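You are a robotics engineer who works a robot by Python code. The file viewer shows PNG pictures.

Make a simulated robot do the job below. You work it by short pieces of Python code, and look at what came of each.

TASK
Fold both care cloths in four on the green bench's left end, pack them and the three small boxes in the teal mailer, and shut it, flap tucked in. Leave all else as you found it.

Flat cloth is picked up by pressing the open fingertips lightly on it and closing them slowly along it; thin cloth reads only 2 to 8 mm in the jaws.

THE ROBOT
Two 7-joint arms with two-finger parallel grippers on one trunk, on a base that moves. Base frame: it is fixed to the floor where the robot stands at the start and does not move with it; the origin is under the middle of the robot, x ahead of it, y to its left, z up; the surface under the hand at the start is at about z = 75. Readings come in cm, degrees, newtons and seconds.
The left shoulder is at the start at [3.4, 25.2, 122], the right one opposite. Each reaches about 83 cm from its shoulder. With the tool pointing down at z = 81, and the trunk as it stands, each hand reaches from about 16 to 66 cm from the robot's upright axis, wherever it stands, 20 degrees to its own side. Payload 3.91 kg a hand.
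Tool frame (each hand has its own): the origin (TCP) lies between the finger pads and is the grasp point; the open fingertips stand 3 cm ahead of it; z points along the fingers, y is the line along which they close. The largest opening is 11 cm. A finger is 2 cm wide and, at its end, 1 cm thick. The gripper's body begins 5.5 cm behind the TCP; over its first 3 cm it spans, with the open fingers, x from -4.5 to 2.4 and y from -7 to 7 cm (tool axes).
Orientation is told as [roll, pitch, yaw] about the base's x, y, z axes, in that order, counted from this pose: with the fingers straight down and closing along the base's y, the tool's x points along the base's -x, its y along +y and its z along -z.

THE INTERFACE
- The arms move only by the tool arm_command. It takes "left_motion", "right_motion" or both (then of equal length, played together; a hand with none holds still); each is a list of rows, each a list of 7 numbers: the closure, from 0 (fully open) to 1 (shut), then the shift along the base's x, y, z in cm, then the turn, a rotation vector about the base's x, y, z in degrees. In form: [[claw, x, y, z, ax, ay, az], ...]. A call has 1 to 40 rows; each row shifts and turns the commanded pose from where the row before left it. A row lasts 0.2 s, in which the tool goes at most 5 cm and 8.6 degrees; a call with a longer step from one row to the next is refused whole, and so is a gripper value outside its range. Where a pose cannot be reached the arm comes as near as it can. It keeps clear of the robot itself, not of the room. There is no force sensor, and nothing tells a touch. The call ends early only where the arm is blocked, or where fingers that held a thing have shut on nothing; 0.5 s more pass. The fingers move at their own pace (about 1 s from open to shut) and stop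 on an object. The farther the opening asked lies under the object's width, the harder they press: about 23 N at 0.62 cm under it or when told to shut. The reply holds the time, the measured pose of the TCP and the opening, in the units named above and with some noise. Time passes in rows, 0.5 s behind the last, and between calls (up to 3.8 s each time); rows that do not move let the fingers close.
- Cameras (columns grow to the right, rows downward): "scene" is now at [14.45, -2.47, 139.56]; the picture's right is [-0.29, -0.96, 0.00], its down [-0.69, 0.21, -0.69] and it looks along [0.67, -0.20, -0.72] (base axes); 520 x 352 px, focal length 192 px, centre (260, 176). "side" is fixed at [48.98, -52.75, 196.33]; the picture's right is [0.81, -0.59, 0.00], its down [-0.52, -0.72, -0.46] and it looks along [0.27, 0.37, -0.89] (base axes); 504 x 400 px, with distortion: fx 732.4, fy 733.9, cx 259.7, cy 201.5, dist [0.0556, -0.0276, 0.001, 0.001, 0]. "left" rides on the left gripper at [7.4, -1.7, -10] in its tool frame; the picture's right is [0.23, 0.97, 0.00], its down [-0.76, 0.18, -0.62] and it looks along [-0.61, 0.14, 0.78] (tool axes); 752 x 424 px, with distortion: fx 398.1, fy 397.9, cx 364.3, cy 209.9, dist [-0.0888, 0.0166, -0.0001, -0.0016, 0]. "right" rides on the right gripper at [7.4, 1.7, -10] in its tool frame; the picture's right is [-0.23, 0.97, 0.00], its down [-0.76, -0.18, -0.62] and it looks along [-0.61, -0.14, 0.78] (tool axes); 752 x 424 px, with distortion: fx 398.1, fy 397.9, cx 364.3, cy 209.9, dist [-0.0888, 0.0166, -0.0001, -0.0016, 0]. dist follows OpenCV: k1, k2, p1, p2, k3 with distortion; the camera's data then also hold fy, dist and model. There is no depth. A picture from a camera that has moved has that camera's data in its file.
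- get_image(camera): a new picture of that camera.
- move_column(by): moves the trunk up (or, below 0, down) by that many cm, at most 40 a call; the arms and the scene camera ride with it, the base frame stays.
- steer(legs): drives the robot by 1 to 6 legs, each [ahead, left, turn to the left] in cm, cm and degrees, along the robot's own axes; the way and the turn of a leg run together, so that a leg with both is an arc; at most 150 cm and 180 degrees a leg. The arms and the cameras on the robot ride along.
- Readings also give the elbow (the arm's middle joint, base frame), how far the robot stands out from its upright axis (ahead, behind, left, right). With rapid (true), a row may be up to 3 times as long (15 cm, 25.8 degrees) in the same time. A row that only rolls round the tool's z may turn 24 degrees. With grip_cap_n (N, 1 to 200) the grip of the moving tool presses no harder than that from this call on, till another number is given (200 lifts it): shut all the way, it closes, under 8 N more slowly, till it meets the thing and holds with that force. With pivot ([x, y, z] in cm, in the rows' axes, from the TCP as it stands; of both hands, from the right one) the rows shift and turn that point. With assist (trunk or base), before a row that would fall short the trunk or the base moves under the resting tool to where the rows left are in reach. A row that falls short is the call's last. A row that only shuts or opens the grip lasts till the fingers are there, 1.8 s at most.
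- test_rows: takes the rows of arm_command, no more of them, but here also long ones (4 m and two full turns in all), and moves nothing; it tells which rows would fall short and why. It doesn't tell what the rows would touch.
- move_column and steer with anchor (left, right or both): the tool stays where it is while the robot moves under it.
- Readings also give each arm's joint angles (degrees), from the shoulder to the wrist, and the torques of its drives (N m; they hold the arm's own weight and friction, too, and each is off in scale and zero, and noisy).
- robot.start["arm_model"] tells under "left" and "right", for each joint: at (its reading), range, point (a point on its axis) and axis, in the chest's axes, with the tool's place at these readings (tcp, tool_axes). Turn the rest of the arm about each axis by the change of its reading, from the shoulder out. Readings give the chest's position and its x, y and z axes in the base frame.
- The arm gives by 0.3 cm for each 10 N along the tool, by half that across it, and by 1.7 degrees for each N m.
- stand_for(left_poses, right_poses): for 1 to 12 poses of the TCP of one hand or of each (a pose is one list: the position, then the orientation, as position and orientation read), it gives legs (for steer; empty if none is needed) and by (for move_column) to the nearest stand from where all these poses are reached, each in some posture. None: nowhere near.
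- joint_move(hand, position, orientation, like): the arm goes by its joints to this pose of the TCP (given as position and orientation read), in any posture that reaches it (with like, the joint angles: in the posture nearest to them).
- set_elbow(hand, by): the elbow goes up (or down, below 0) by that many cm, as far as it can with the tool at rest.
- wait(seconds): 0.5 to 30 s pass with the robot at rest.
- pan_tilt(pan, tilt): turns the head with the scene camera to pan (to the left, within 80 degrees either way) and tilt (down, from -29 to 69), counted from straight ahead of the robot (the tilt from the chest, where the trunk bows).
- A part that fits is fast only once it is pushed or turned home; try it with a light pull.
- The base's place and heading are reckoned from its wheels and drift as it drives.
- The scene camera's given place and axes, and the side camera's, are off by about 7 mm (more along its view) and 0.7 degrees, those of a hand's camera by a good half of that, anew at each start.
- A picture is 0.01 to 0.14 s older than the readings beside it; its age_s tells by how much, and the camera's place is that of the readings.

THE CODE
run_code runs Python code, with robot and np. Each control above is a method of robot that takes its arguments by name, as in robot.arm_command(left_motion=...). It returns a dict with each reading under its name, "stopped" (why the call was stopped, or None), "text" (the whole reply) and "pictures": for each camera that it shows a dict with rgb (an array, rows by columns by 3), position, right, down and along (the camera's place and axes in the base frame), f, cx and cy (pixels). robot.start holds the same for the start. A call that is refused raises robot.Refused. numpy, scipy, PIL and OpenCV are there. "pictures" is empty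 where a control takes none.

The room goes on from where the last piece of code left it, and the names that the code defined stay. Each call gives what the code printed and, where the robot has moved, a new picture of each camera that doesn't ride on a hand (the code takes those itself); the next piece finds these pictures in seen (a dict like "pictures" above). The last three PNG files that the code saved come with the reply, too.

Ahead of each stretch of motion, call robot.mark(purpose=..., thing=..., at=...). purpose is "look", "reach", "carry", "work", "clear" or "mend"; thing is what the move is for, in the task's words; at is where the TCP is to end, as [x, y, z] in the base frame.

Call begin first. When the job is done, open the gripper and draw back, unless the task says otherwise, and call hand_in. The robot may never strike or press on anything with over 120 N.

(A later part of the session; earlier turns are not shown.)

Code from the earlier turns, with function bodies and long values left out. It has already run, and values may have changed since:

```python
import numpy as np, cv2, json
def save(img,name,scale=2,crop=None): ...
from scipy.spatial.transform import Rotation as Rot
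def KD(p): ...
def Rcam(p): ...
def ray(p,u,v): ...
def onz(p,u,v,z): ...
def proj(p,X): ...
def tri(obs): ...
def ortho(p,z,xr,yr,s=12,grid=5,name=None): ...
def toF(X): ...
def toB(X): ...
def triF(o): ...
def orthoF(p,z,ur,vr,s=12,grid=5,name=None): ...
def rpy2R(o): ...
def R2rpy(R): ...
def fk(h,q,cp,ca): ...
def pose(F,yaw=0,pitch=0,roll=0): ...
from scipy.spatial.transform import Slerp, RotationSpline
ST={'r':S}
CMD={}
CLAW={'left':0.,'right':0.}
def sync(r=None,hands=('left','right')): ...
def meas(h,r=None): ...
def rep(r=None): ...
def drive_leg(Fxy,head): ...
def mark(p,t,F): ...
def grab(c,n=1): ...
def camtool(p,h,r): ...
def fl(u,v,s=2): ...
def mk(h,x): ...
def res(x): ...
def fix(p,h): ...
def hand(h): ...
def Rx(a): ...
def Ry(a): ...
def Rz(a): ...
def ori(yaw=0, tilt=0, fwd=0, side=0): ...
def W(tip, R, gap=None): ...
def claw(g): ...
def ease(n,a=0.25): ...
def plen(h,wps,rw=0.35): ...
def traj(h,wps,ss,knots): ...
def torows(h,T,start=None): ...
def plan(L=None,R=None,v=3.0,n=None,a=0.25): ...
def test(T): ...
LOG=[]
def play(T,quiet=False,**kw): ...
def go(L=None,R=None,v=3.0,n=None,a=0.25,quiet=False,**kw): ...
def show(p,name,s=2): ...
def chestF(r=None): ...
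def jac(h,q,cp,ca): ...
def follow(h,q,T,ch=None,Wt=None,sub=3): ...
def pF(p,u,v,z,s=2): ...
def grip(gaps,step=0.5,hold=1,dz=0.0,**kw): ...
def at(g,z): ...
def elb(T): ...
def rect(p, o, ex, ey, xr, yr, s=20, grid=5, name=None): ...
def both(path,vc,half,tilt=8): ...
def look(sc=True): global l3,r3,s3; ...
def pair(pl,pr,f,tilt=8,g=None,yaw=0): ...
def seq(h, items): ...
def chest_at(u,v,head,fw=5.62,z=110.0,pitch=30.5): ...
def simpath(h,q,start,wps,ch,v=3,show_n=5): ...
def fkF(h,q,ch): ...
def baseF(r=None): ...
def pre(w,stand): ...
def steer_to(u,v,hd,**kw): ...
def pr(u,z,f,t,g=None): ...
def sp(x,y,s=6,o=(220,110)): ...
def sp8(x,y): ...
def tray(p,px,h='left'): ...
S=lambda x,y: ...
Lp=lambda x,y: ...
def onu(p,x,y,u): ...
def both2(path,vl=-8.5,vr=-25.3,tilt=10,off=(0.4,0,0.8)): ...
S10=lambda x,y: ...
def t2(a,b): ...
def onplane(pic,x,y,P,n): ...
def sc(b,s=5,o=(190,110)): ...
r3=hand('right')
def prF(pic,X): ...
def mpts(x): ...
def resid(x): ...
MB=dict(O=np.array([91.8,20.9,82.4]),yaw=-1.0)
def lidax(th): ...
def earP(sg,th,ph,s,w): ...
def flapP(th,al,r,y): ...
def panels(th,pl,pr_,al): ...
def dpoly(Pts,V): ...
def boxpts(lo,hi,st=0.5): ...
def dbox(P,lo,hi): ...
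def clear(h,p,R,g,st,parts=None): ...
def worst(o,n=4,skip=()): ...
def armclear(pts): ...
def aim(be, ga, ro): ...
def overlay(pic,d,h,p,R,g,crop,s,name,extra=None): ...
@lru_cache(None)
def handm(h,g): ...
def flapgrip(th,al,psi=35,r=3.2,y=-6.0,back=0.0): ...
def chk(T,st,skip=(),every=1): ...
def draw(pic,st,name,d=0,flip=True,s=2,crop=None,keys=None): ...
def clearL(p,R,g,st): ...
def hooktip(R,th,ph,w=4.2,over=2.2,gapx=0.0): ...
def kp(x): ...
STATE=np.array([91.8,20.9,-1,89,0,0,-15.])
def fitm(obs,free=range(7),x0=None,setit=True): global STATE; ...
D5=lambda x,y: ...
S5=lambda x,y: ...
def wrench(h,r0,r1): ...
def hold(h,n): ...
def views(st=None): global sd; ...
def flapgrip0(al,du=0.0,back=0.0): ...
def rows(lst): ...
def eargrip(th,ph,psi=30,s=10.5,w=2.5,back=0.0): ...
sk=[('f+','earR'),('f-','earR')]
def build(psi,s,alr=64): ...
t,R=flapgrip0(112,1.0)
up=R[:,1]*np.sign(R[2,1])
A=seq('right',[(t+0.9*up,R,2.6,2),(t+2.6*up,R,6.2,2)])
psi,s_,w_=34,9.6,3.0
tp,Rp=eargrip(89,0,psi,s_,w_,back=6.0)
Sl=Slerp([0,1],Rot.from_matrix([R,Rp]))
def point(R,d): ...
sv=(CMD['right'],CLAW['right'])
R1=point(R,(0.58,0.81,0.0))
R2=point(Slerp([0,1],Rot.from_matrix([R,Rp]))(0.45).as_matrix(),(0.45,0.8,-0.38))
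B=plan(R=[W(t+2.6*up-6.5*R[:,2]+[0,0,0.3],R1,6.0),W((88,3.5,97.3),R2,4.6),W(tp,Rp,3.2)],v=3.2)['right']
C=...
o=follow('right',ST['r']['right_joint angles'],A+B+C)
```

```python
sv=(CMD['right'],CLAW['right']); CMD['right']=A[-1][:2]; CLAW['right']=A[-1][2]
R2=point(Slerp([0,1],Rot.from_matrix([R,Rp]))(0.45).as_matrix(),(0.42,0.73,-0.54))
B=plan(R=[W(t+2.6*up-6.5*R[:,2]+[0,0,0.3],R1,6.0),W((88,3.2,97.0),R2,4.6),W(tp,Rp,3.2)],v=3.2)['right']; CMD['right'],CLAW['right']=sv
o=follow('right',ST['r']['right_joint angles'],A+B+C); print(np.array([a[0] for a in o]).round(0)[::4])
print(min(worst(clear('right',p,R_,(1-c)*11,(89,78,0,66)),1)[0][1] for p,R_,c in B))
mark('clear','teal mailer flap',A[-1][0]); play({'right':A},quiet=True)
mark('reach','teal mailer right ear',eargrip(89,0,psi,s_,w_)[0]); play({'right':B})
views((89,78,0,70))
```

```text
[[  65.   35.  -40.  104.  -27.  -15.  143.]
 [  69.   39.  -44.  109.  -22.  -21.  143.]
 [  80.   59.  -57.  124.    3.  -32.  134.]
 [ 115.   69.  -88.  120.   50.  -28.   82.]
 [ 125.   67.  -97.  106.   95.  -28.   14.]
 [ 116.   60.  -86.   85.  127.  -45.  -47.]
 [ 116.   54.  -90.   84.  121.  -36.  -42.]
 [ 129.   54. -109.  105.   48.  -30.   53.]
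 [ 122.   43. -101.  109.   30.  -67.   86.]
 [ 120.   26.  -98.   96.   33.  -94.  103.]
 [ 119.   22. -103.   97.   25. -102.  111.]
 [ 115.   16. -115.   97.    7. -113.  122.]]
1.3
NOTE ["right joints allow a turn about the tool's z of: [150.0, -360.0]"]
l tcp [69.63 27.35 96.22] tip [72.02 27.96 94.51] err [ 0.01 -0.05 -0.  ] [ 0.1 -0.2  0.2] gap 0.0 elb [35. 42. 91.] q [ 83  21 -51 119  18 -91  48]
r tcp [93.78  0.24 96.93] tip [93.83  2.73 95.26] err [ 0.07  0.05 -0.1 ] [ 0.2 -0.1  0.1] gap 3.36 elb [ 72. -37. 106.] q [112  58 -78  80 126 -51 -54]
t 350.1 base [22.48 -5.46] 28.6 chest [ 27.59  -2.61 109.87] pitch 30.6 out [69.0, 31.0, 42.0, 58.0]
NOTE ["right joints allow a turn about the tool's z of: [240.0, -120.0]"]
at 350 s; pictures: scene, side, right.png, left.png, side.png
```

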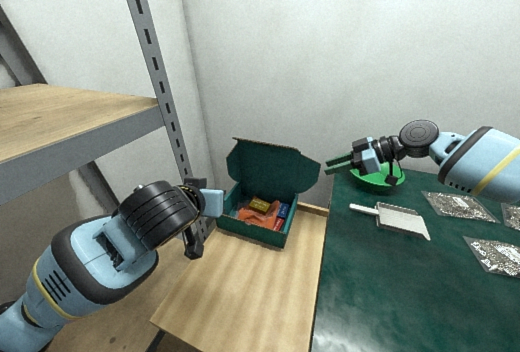

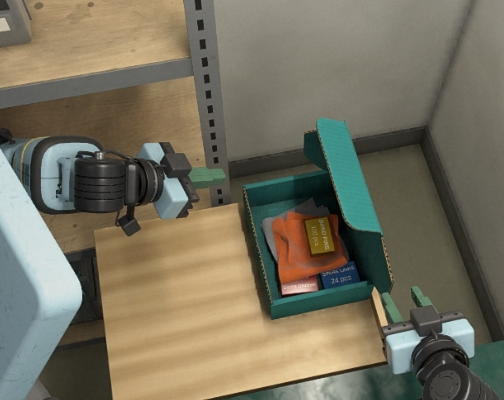

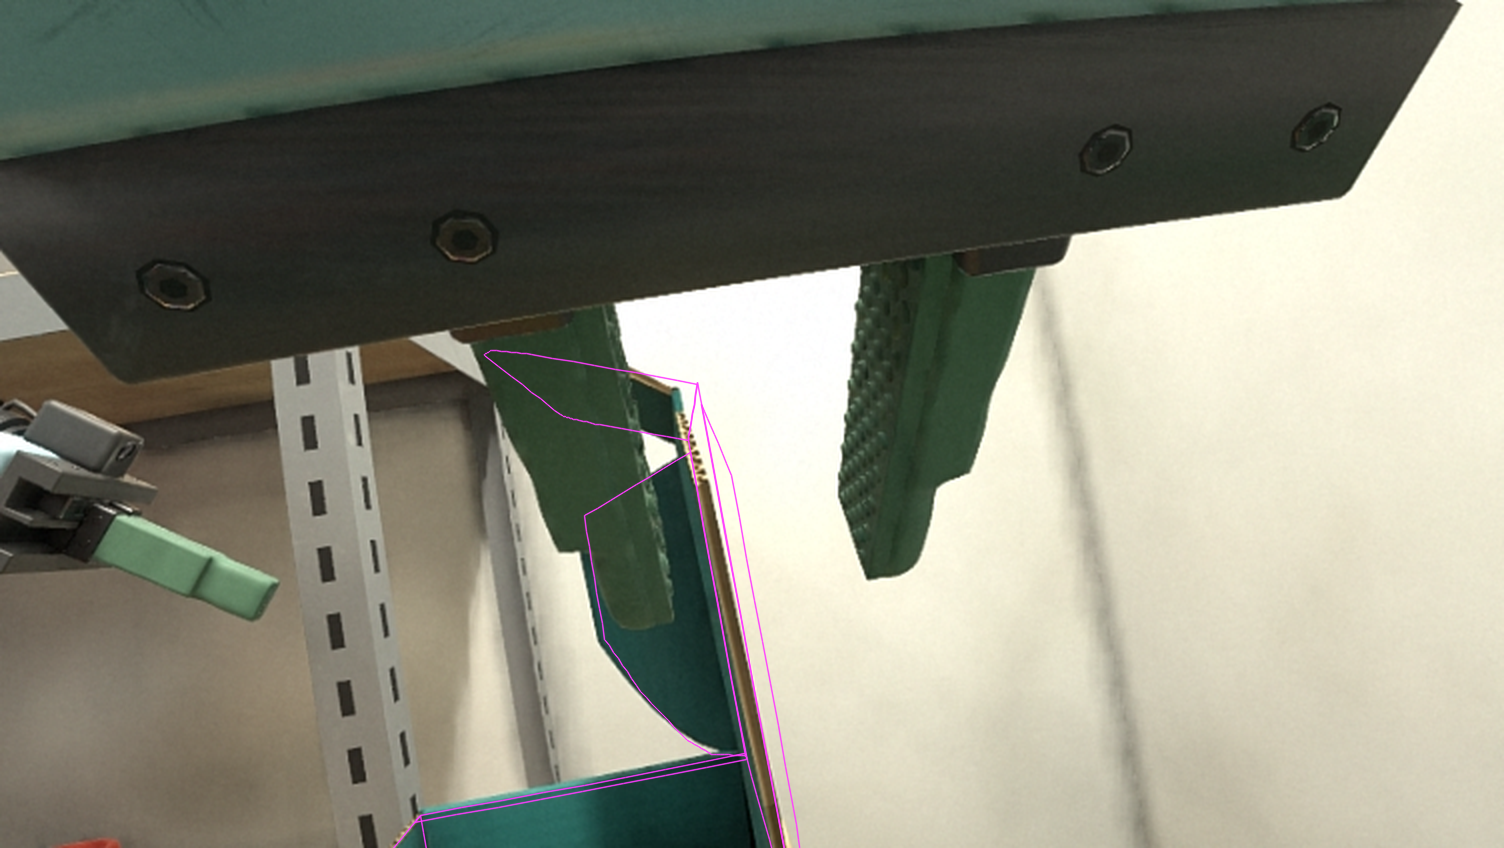

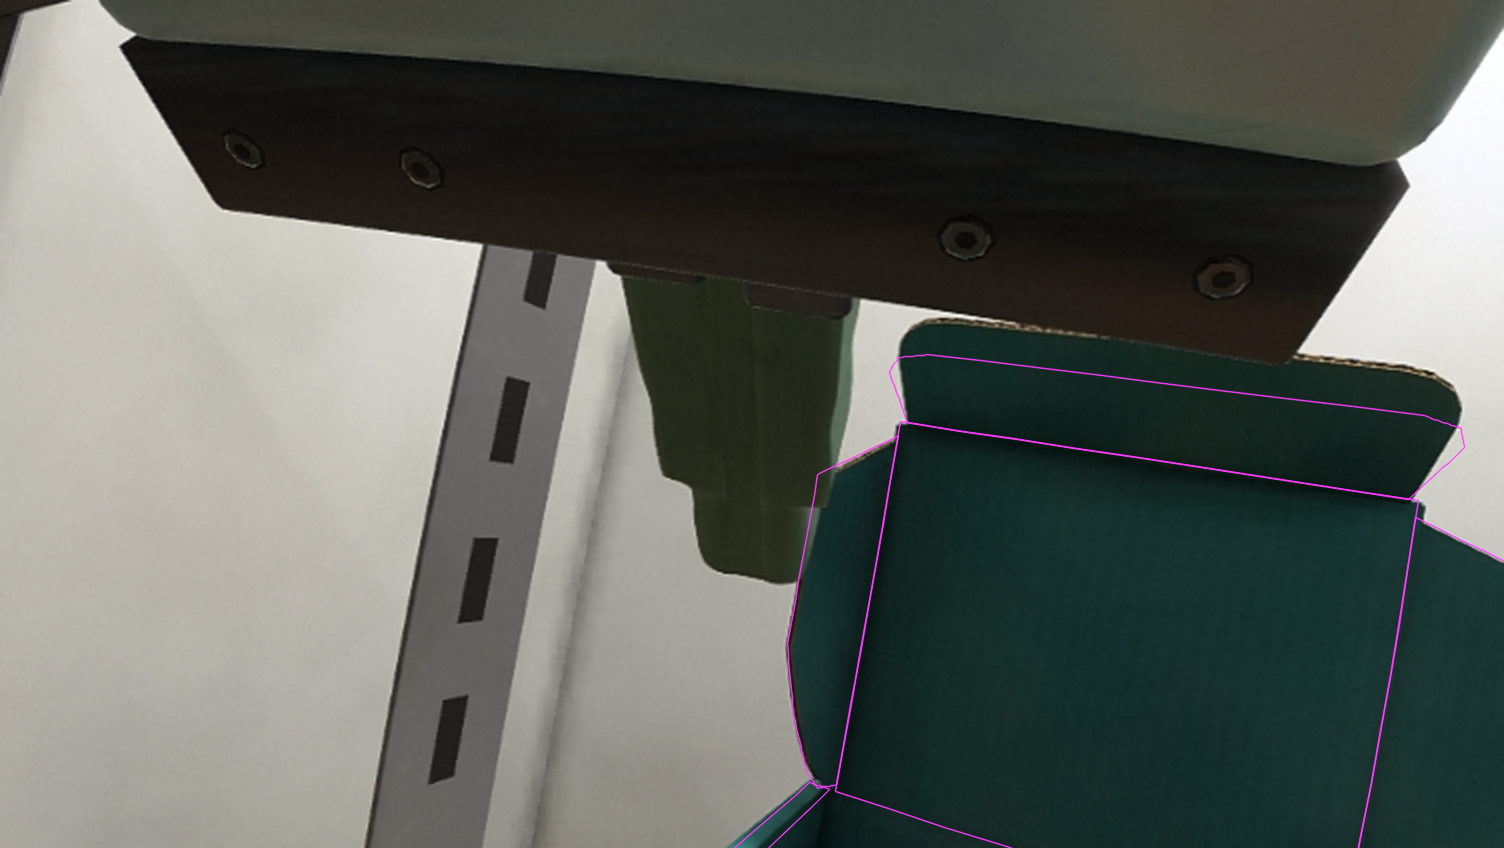

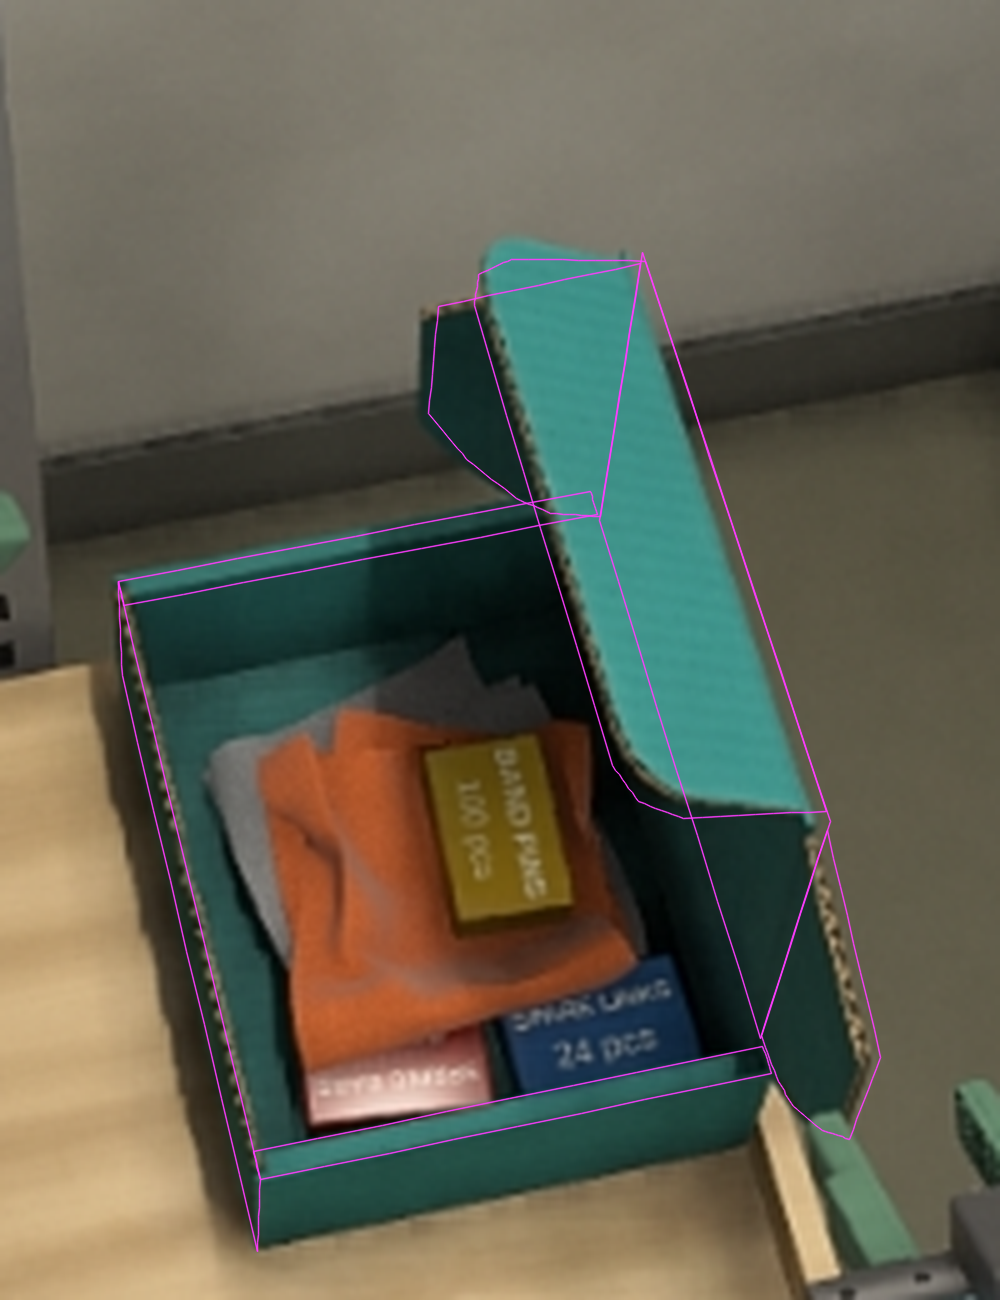

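```python
fitm([('d','FtR',D5(258,1178)),('d','FtL',D5(117,578)),('d','BtR',D5(770,1075)),('d','LtL',D5(625,255)),('d','LtR',D5(812,822)),('d','EtR',D5(866,1060)),('d','EtL',D5(422,316)),('l','EkL',(790,650)),('l','LtL',(898,425)),('l','LtR',(1423,505)),('l','FlL',(908,328)),('l','FlR',(1452,384)),('d','FlL',D5(490,248)),('d','FlR',D5(645,785)),('r','EtR',(703,484)),('r','LtR',(676,390)),('r','EkL',(599,642)),('r','FtL',(419,814))],range(7),x0=[94.1,20.9,-0.3,87,78,0,55])
st=tuple(STATE[3:]); draw(r3,st,'right.png')
for u in (93.1,93.3,93.5): print(u)
print([ (onplane(r3,*fl(*q),np.array([0,4.3,0]),np.array([0,1.,0]))).round(2) for q in [(703,484),(768,805)]],earP(-1,STATE[3],0,14.35,6.4).round(2),earP(-1,STATE[3],0,7.6,6.45).round(2))
```

```text
u,v,yaw,lid,earL,earR,flap [94.1 20.9 -0.4 87.1 79.8  0.4 53.9] rms 0.74
93.1
93.3
93.5
[array([93.15,  4.3 , 96.67]), array([93.37,  4.3 , 90.12])] [93.27  4.26 96.73] [93.61  4.2  89.99]
at 350 s; pictures: right.png
```

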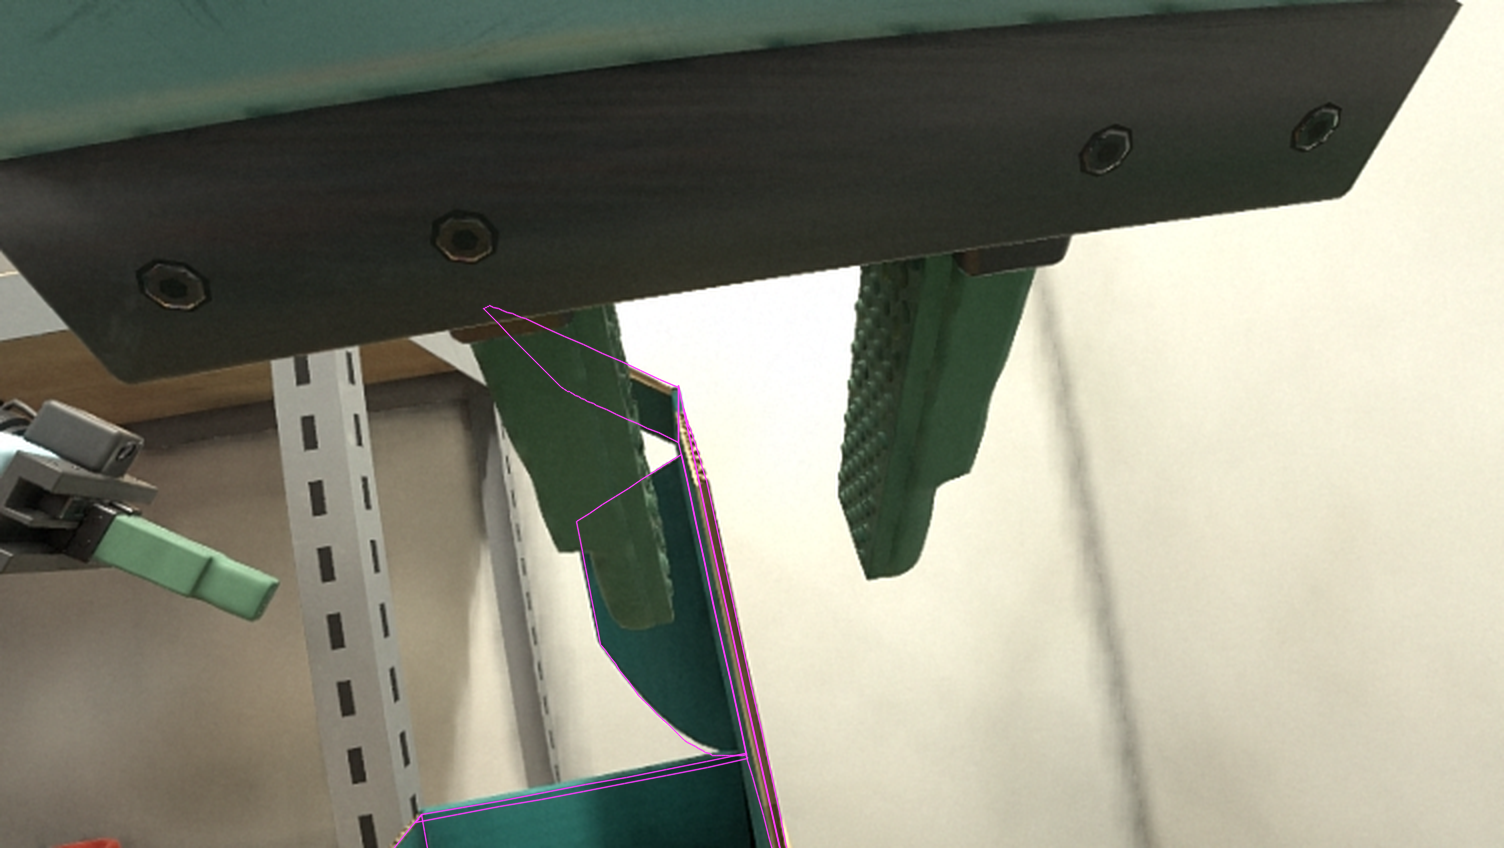

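```python
MB['O']=MB['O']-[0.1,0,0]
psi,s_,w_=38,10.0,2.8; th=87
t0,Re=eargrip(th,0,psi,s_,w_)
play({'right':seq('right',[(t0-3*Re[:,2],Re,2.6,2),(t0,Re,1.4,2)])},quiet=True)
r=play({'right':seq('right',[(t0,Re,0,1)])},grip_cap_n=15)
phs=102*ease(16,0.15); TR=rows([eargrip(th,ph,psi,s_,w_)+(1.0,) for ph in phs])
chk({'right':TR},lambda i:(th,80,phs[i],54),sk); test({'right':TR})
if 0.05<r['right_finger_gap']<0.8:
    mark('work','teal mailer right ear',eargrip(th,102,psi,s_,w_)[0]); play({'right':TR})
views((th,80,102,54))
```

```text
NOTE ["right joints allow a turn about the tool's z of: [240.0, -130.0]"]
l tcp [69.6  27.36 96.21] tip [71.99 27.97 94.5 ] err [-0.01 -0.04 -0.01] [ 0.1 -0.2  0.2] gap 0.0 elb [35. 42. 91.] q [ 83  21 -52 119  18 -91  48]
r tcp [93.24  5.54 94.13] tip [93.34  7.91 92.3 ] err [-0.05  0.04 -0.1 ] [0.3 0.3 0.1] gap 0.27 elb [ 73. -33. 106.] q [113  50 -83  78 119 -47 -48]
t 351.9 base [22.48 -5.46] 28.6 chest [ 27.54  -2.63 110.  ] pitch 30.5 out [70.0, 30.0, 42.0, 56.0]
NOTE ["right joints allow a turn about the tool's z of: [240.0, -130.0]"]
right n 16 hand [((('f+', 'lid'), 1.8), 15), ((('f+', 'lid'), 1.9), 14), ((('f+', 'lid'), 2.0), 13)] arm post/beam [14.8 15.9] ik err 0.0
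   0 elb [ 73. -34. 107.] wr [ 92.  -9. 106.] q [114.  51. -85.  81. 116. -44. -44.]
   4 elb [ 72. -36. 110.] wr [ 83.  -7. 105.] q [ 125.   54. -102.  102.   63.  -32.   31.]
   8 elb [ 74. -30. 108.] wr [ 76.   0. 105.] q [120.  45. -96. 109.  34. -64.  76.]
   11 elb [ 75. -23. 108.] wr [ 73.   7. 105.] q [119.  33. -95. 103.  32. -87.  93.]
   15 elb [ 74. -16. 107.] wr [ 73.  15. 105.] q [ 117.   20.  -93.   87.   34. -103.  105.]
test 16 rows: every row is in reach
l tcp [69.63 27.37 96.19] tip [72.02 27.97 94.48] err [ 0.02 -0.04 -0.03] [ 0.1 -0.2  0.2] gap 0.0 elb [35. 42. 91.] q [ 83  21 -51 119  18 -91  48]
r tcp [88.25 11.8  93.89] tip [90.64 11.3  92.16] err [-0.04  0.03 -0.08] [0.2 0.2 0.1] gap 0.25 elb [ 74. -16. 106.] q [ 116   20  -91   88   33 -103  104]
t 355.4 base [22.48 -5.46] 28.6 chest [ 27.57  -2.61 109.98] pitch 30.5 out [69.0, 30.0, 42.0, 40.0]
NOTE ["right joints allow a turn about the tool's z of: [130.0, -300.0]"]
at 355 s; pictures: scene, side, right.png, left.png, side.png
```

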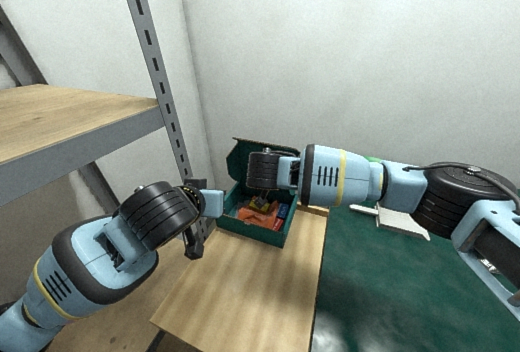

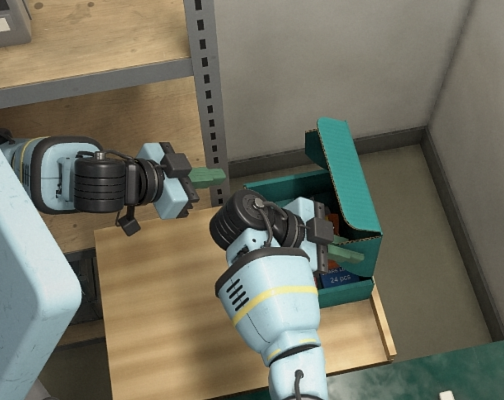

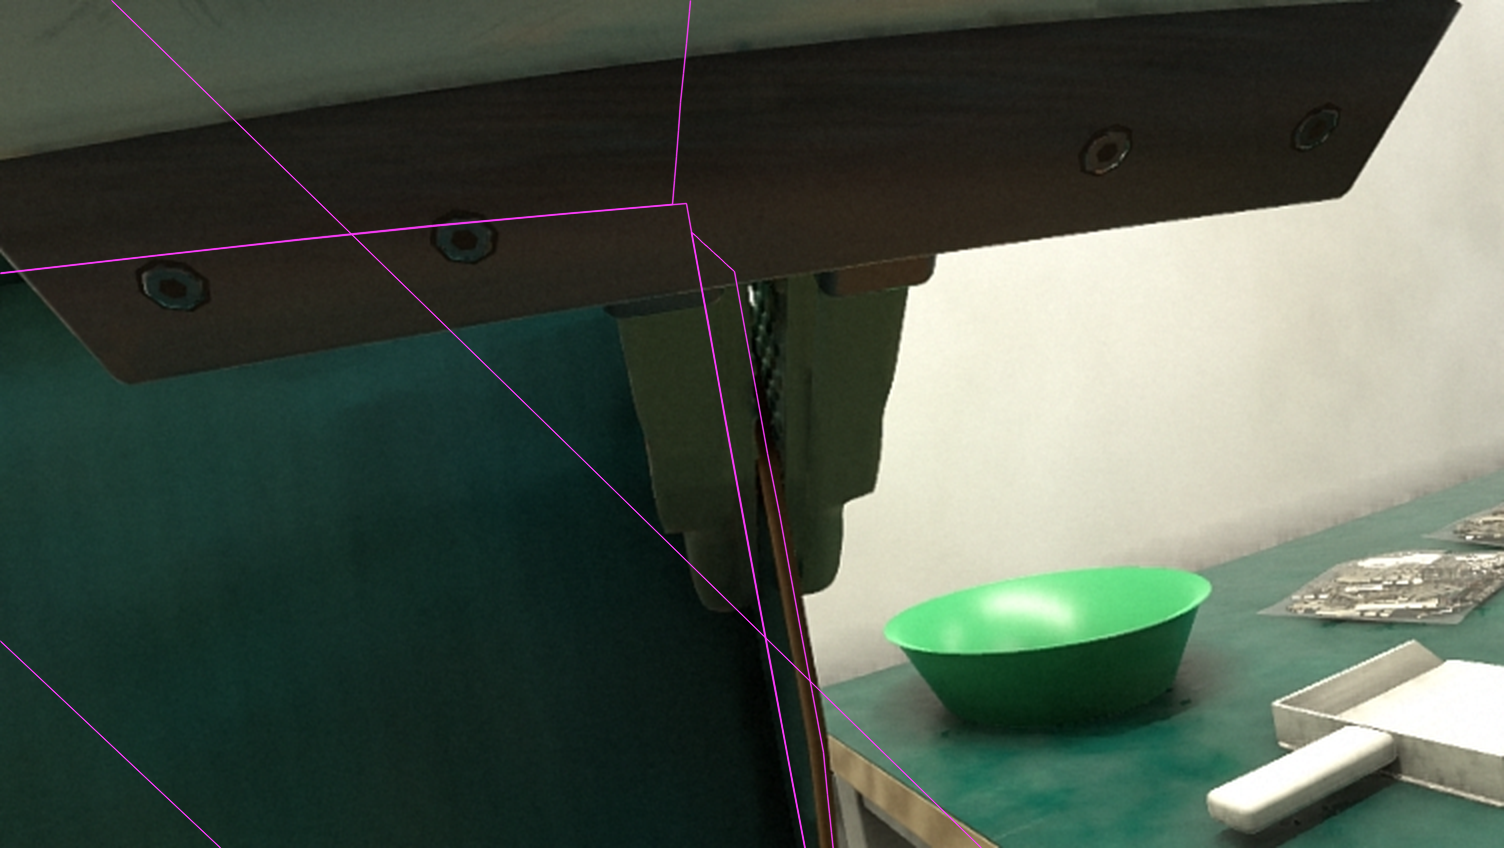

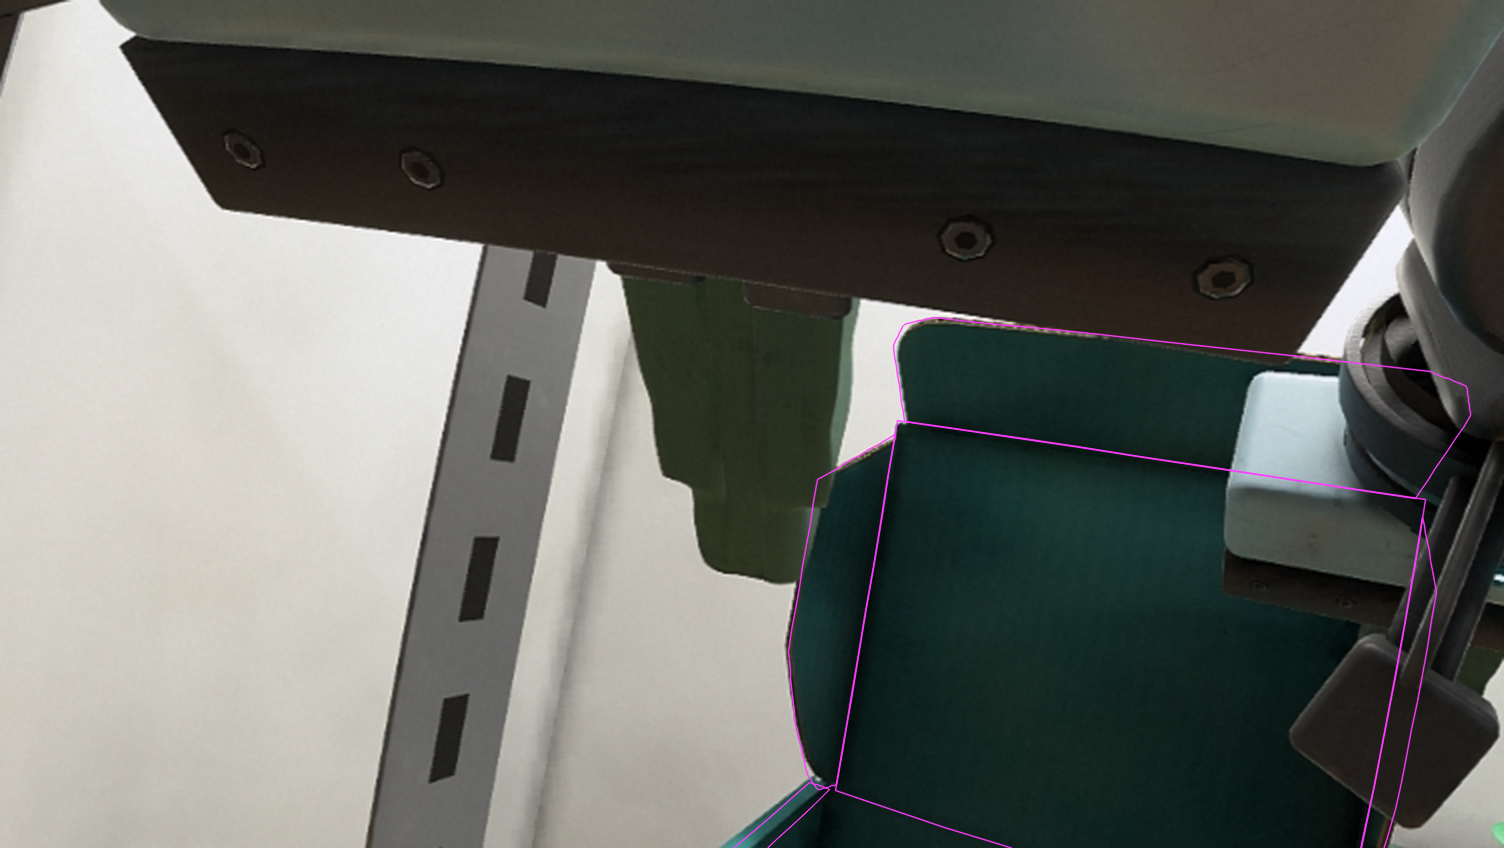

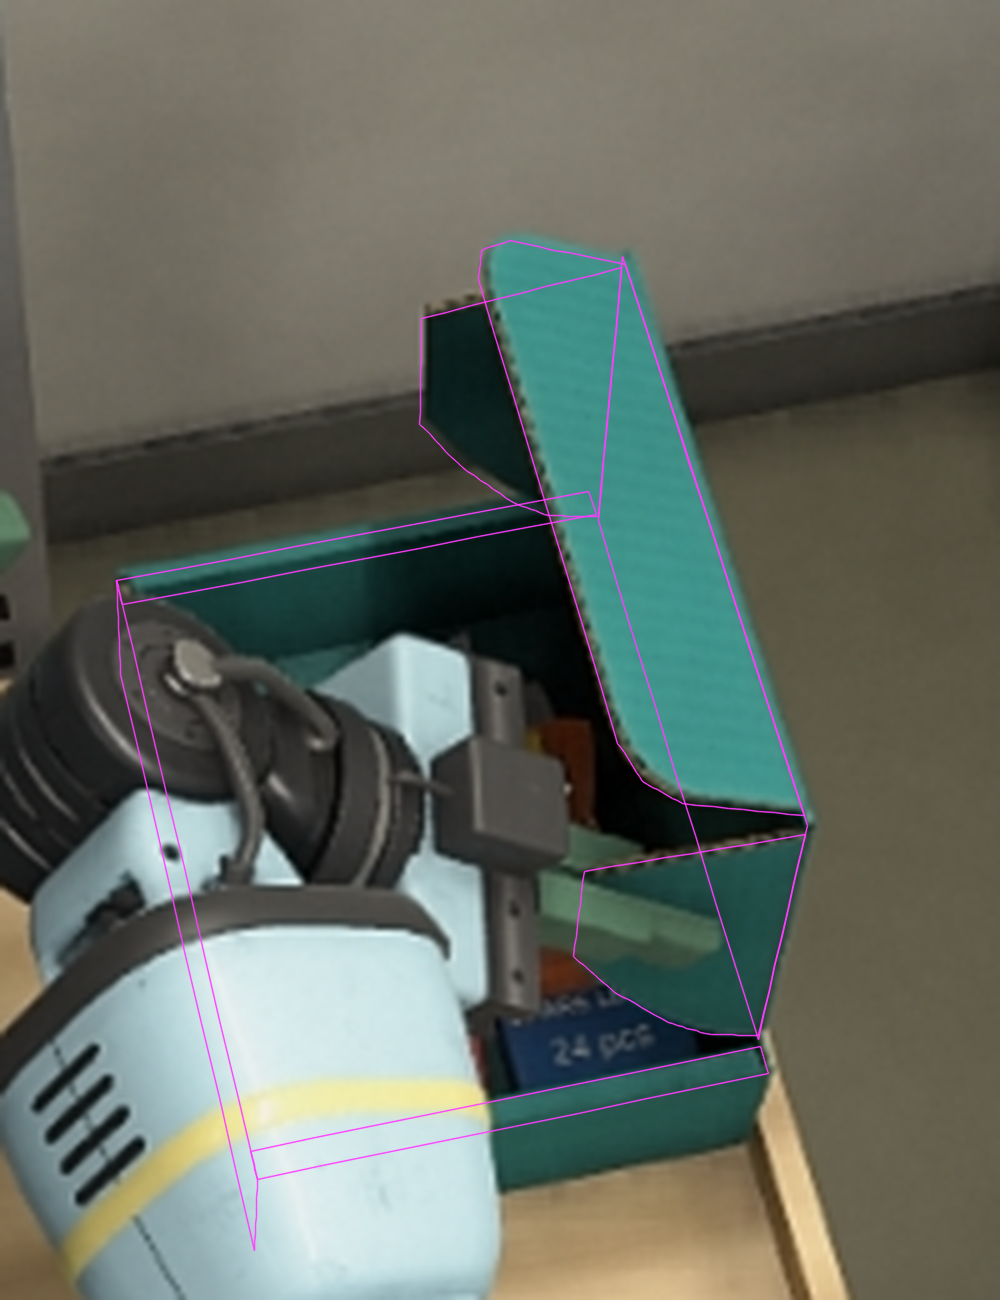

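```python
ss=ease(7,0.2); sts=[(87-19*s,102-9*min(1,1.5*s)) for s in ss]
TR=rows([eargrip(t_,ph,psi,s_,w_)+(1.0,) for t_,ph in sts])
chk({'right':TR},lambda i:(sts[i][0],80,sts[i][1],54),sk); test({'right':TR})
mark('work','teal mailer lid',eargrip(68,93,psi,s_,w_)[0]); play({'right':TR}); wrench('right',LOG[-2],LOG[-1])
views((68,82,93,54))
```

```text
right n 7 hand [((('f+', 'lid'), 1.8), 0), ((('f+', 'lid'), 1.9), 1), ((('f+', 'lid'), 1.9), 2)] arm post/beam [15.2 16.4] ik err 0.0
   0 elb [ 74. -16. 106.] wr [ 72.  15. 104.] q [ 116.   20.  -92.   89.   31. -103.  104.]
   2 elb [ 74. -17. 106.] wr [ 70.  13. 102.] q [ 115.   22.  -96.   96.   25. -103.  107.]
   3 elb [ 74. -18. 106.] wr [ 69.  12. 100.] q [ 115.   23.  -98.   99.   21. -103.  108.]
   4 elb [ 74. -18. 105.] wr [68. 12. 99.] q [ 115.   23. -100.  100.   18. -104.  109.]
   6 elb [ 74. -17. 105.] wr [66. 12. 97.] q [ 114.   22. -103.  101.   13. -107.  112.]
test 7 rows: every row is in reach
l tcp [69.58 27.38 96.2 ] tip [71.97 27.98 94.49] err [-0.03 -0.03 -0.02] [ 0.  -0.2  0.1] gap 0.0 elb [35. 42. 91.] q [ 83  21 -52 119  18 -91  48]
r tcp [84.64 11.08 91.48] tip [87.53 10.95 90.66] err [-0.08  0.09  0.03] [ 0.  -0.2  0.3] gap 0.25 elb [ 74. -17. 105.] q [ 114   22 -104  101   13 -106  112]
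t 357.0 base [22.48 -5.46] 28.6 chest [ 27.53  -2.62 110.04] pitch 30.4 out [65.0, 30.0, 42.0, 41.0]
NOTE ["right joints allow a turn about the tool's z of: [120.0, -320.0]"]
right dtau [-2.72  0.1  -0.68 -0.29  0.35 -0.32 -0.05] hand pushes with [-0.91  0.72 -4.54  0.1  -0.18 -0.66]
at 357 s; pictures: scene, side, right.png, left.png, side.png
```

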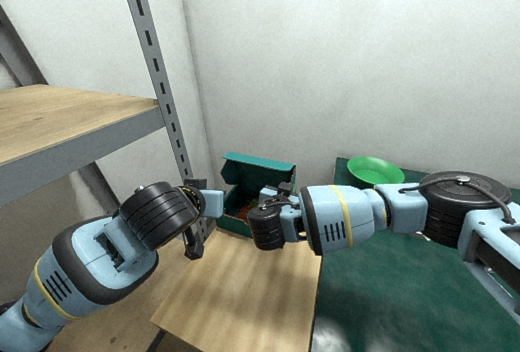

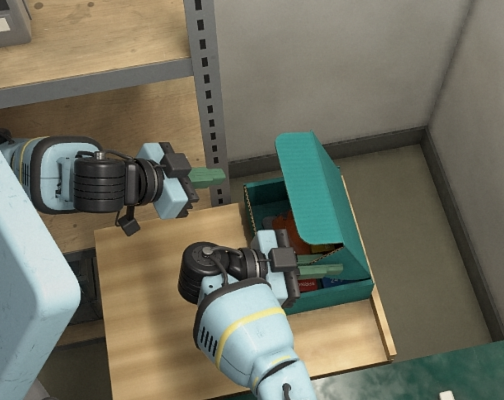

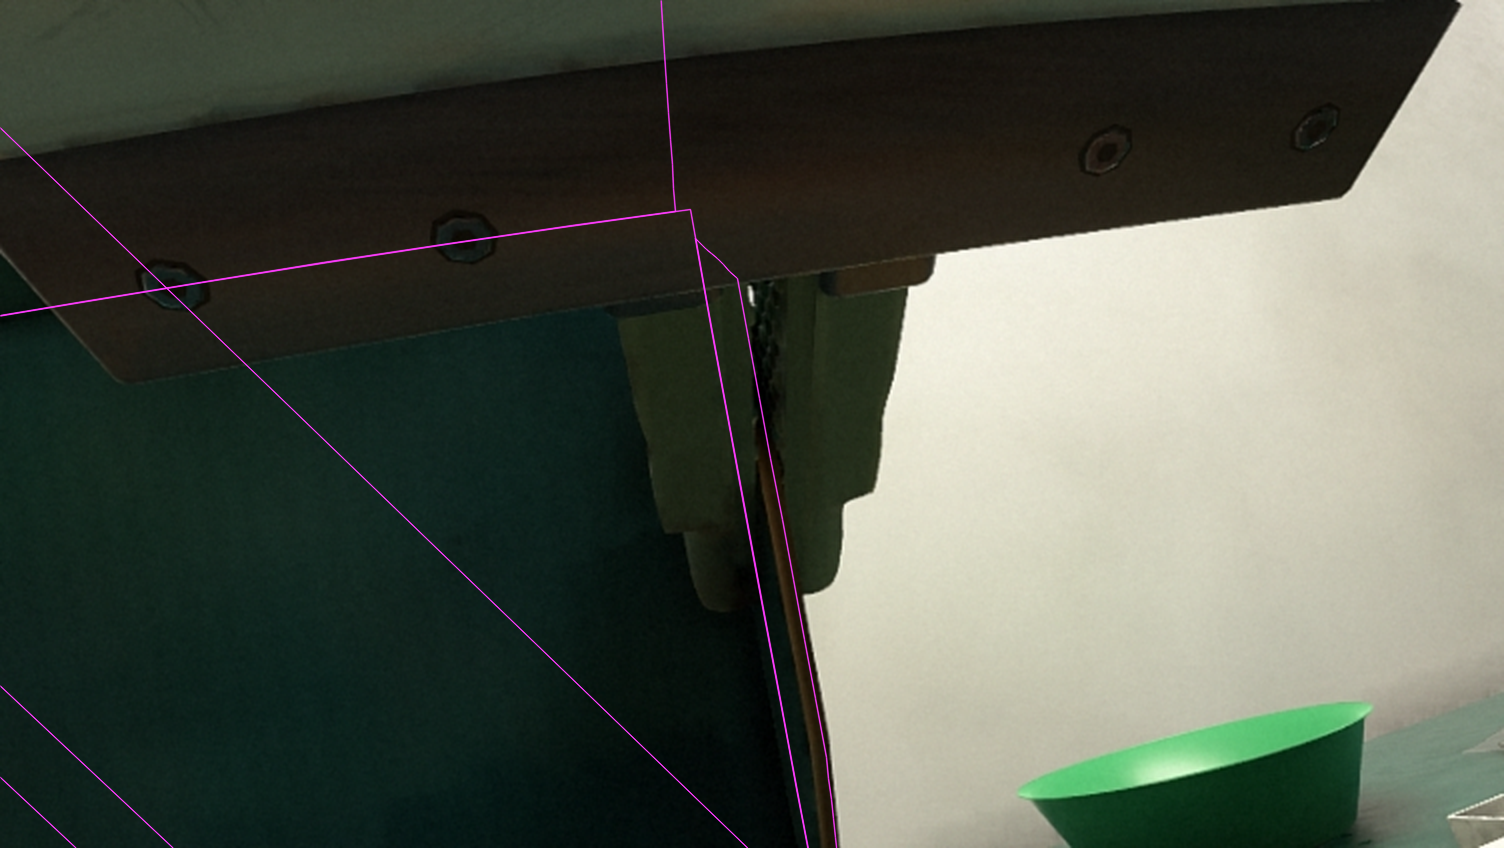

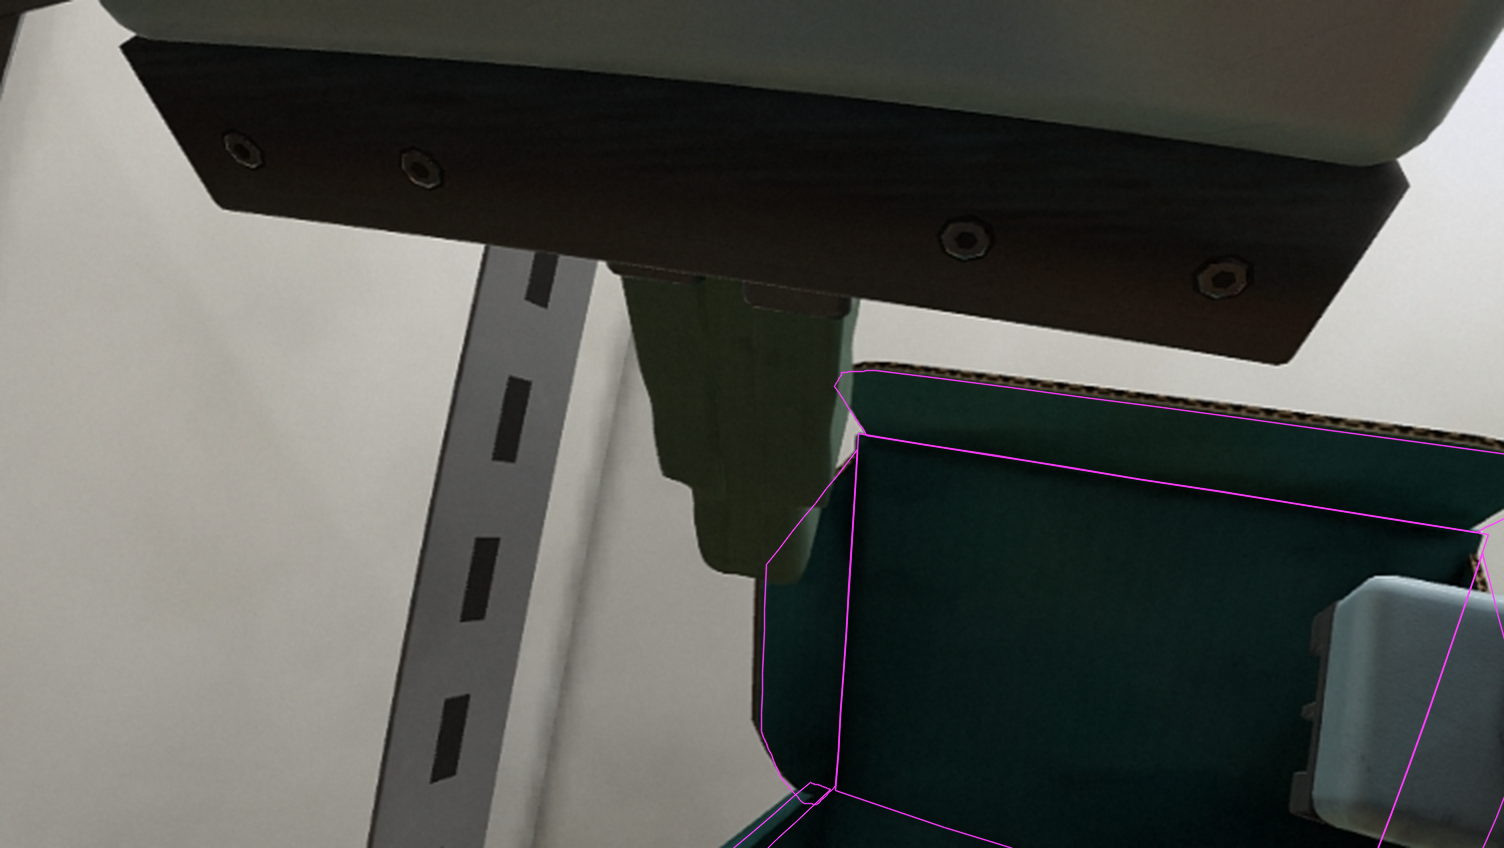

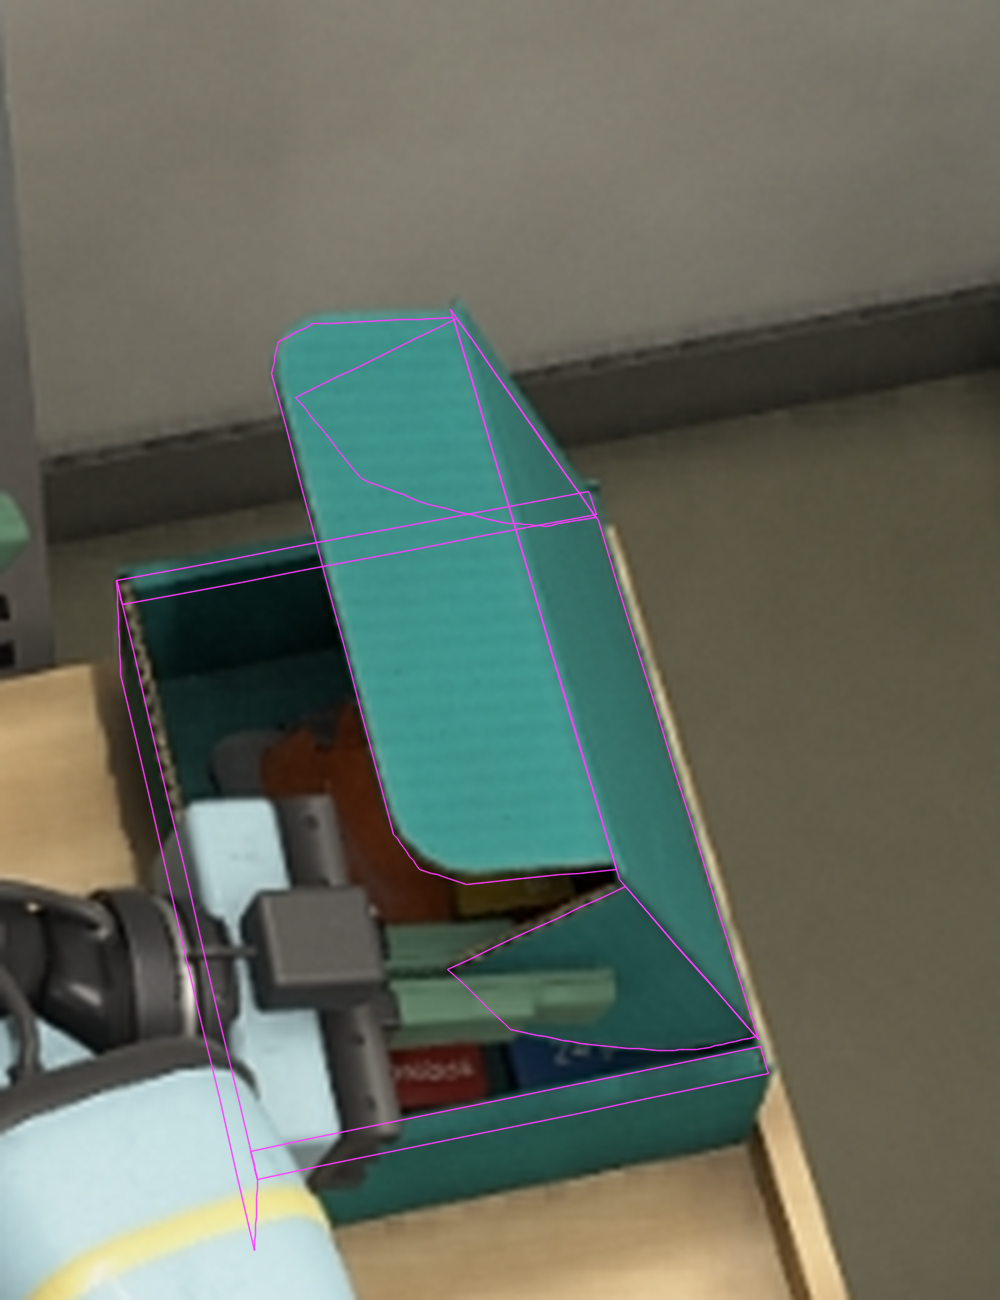

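```python
def zoomh(h,crop,s,name,n=8,gam=0.55):
    p=grab(h,n); a=p['rgb'][::-1,::-1].astype(float)/255; a=(a**gam*255).astype(np.uint8); save(a,name,s,tuple(c//2 for c in crop)); return p
zoomh('left',(700,660,920,848),10,'left.png')
s8=grab('scene',10); save((((s8['rgb']/255.)**0.6)*255).astype(np.uint8),'scene.png',14,(205,145,305,215))
```

```text
at 357 s; pictures: left.png, scene.png
```

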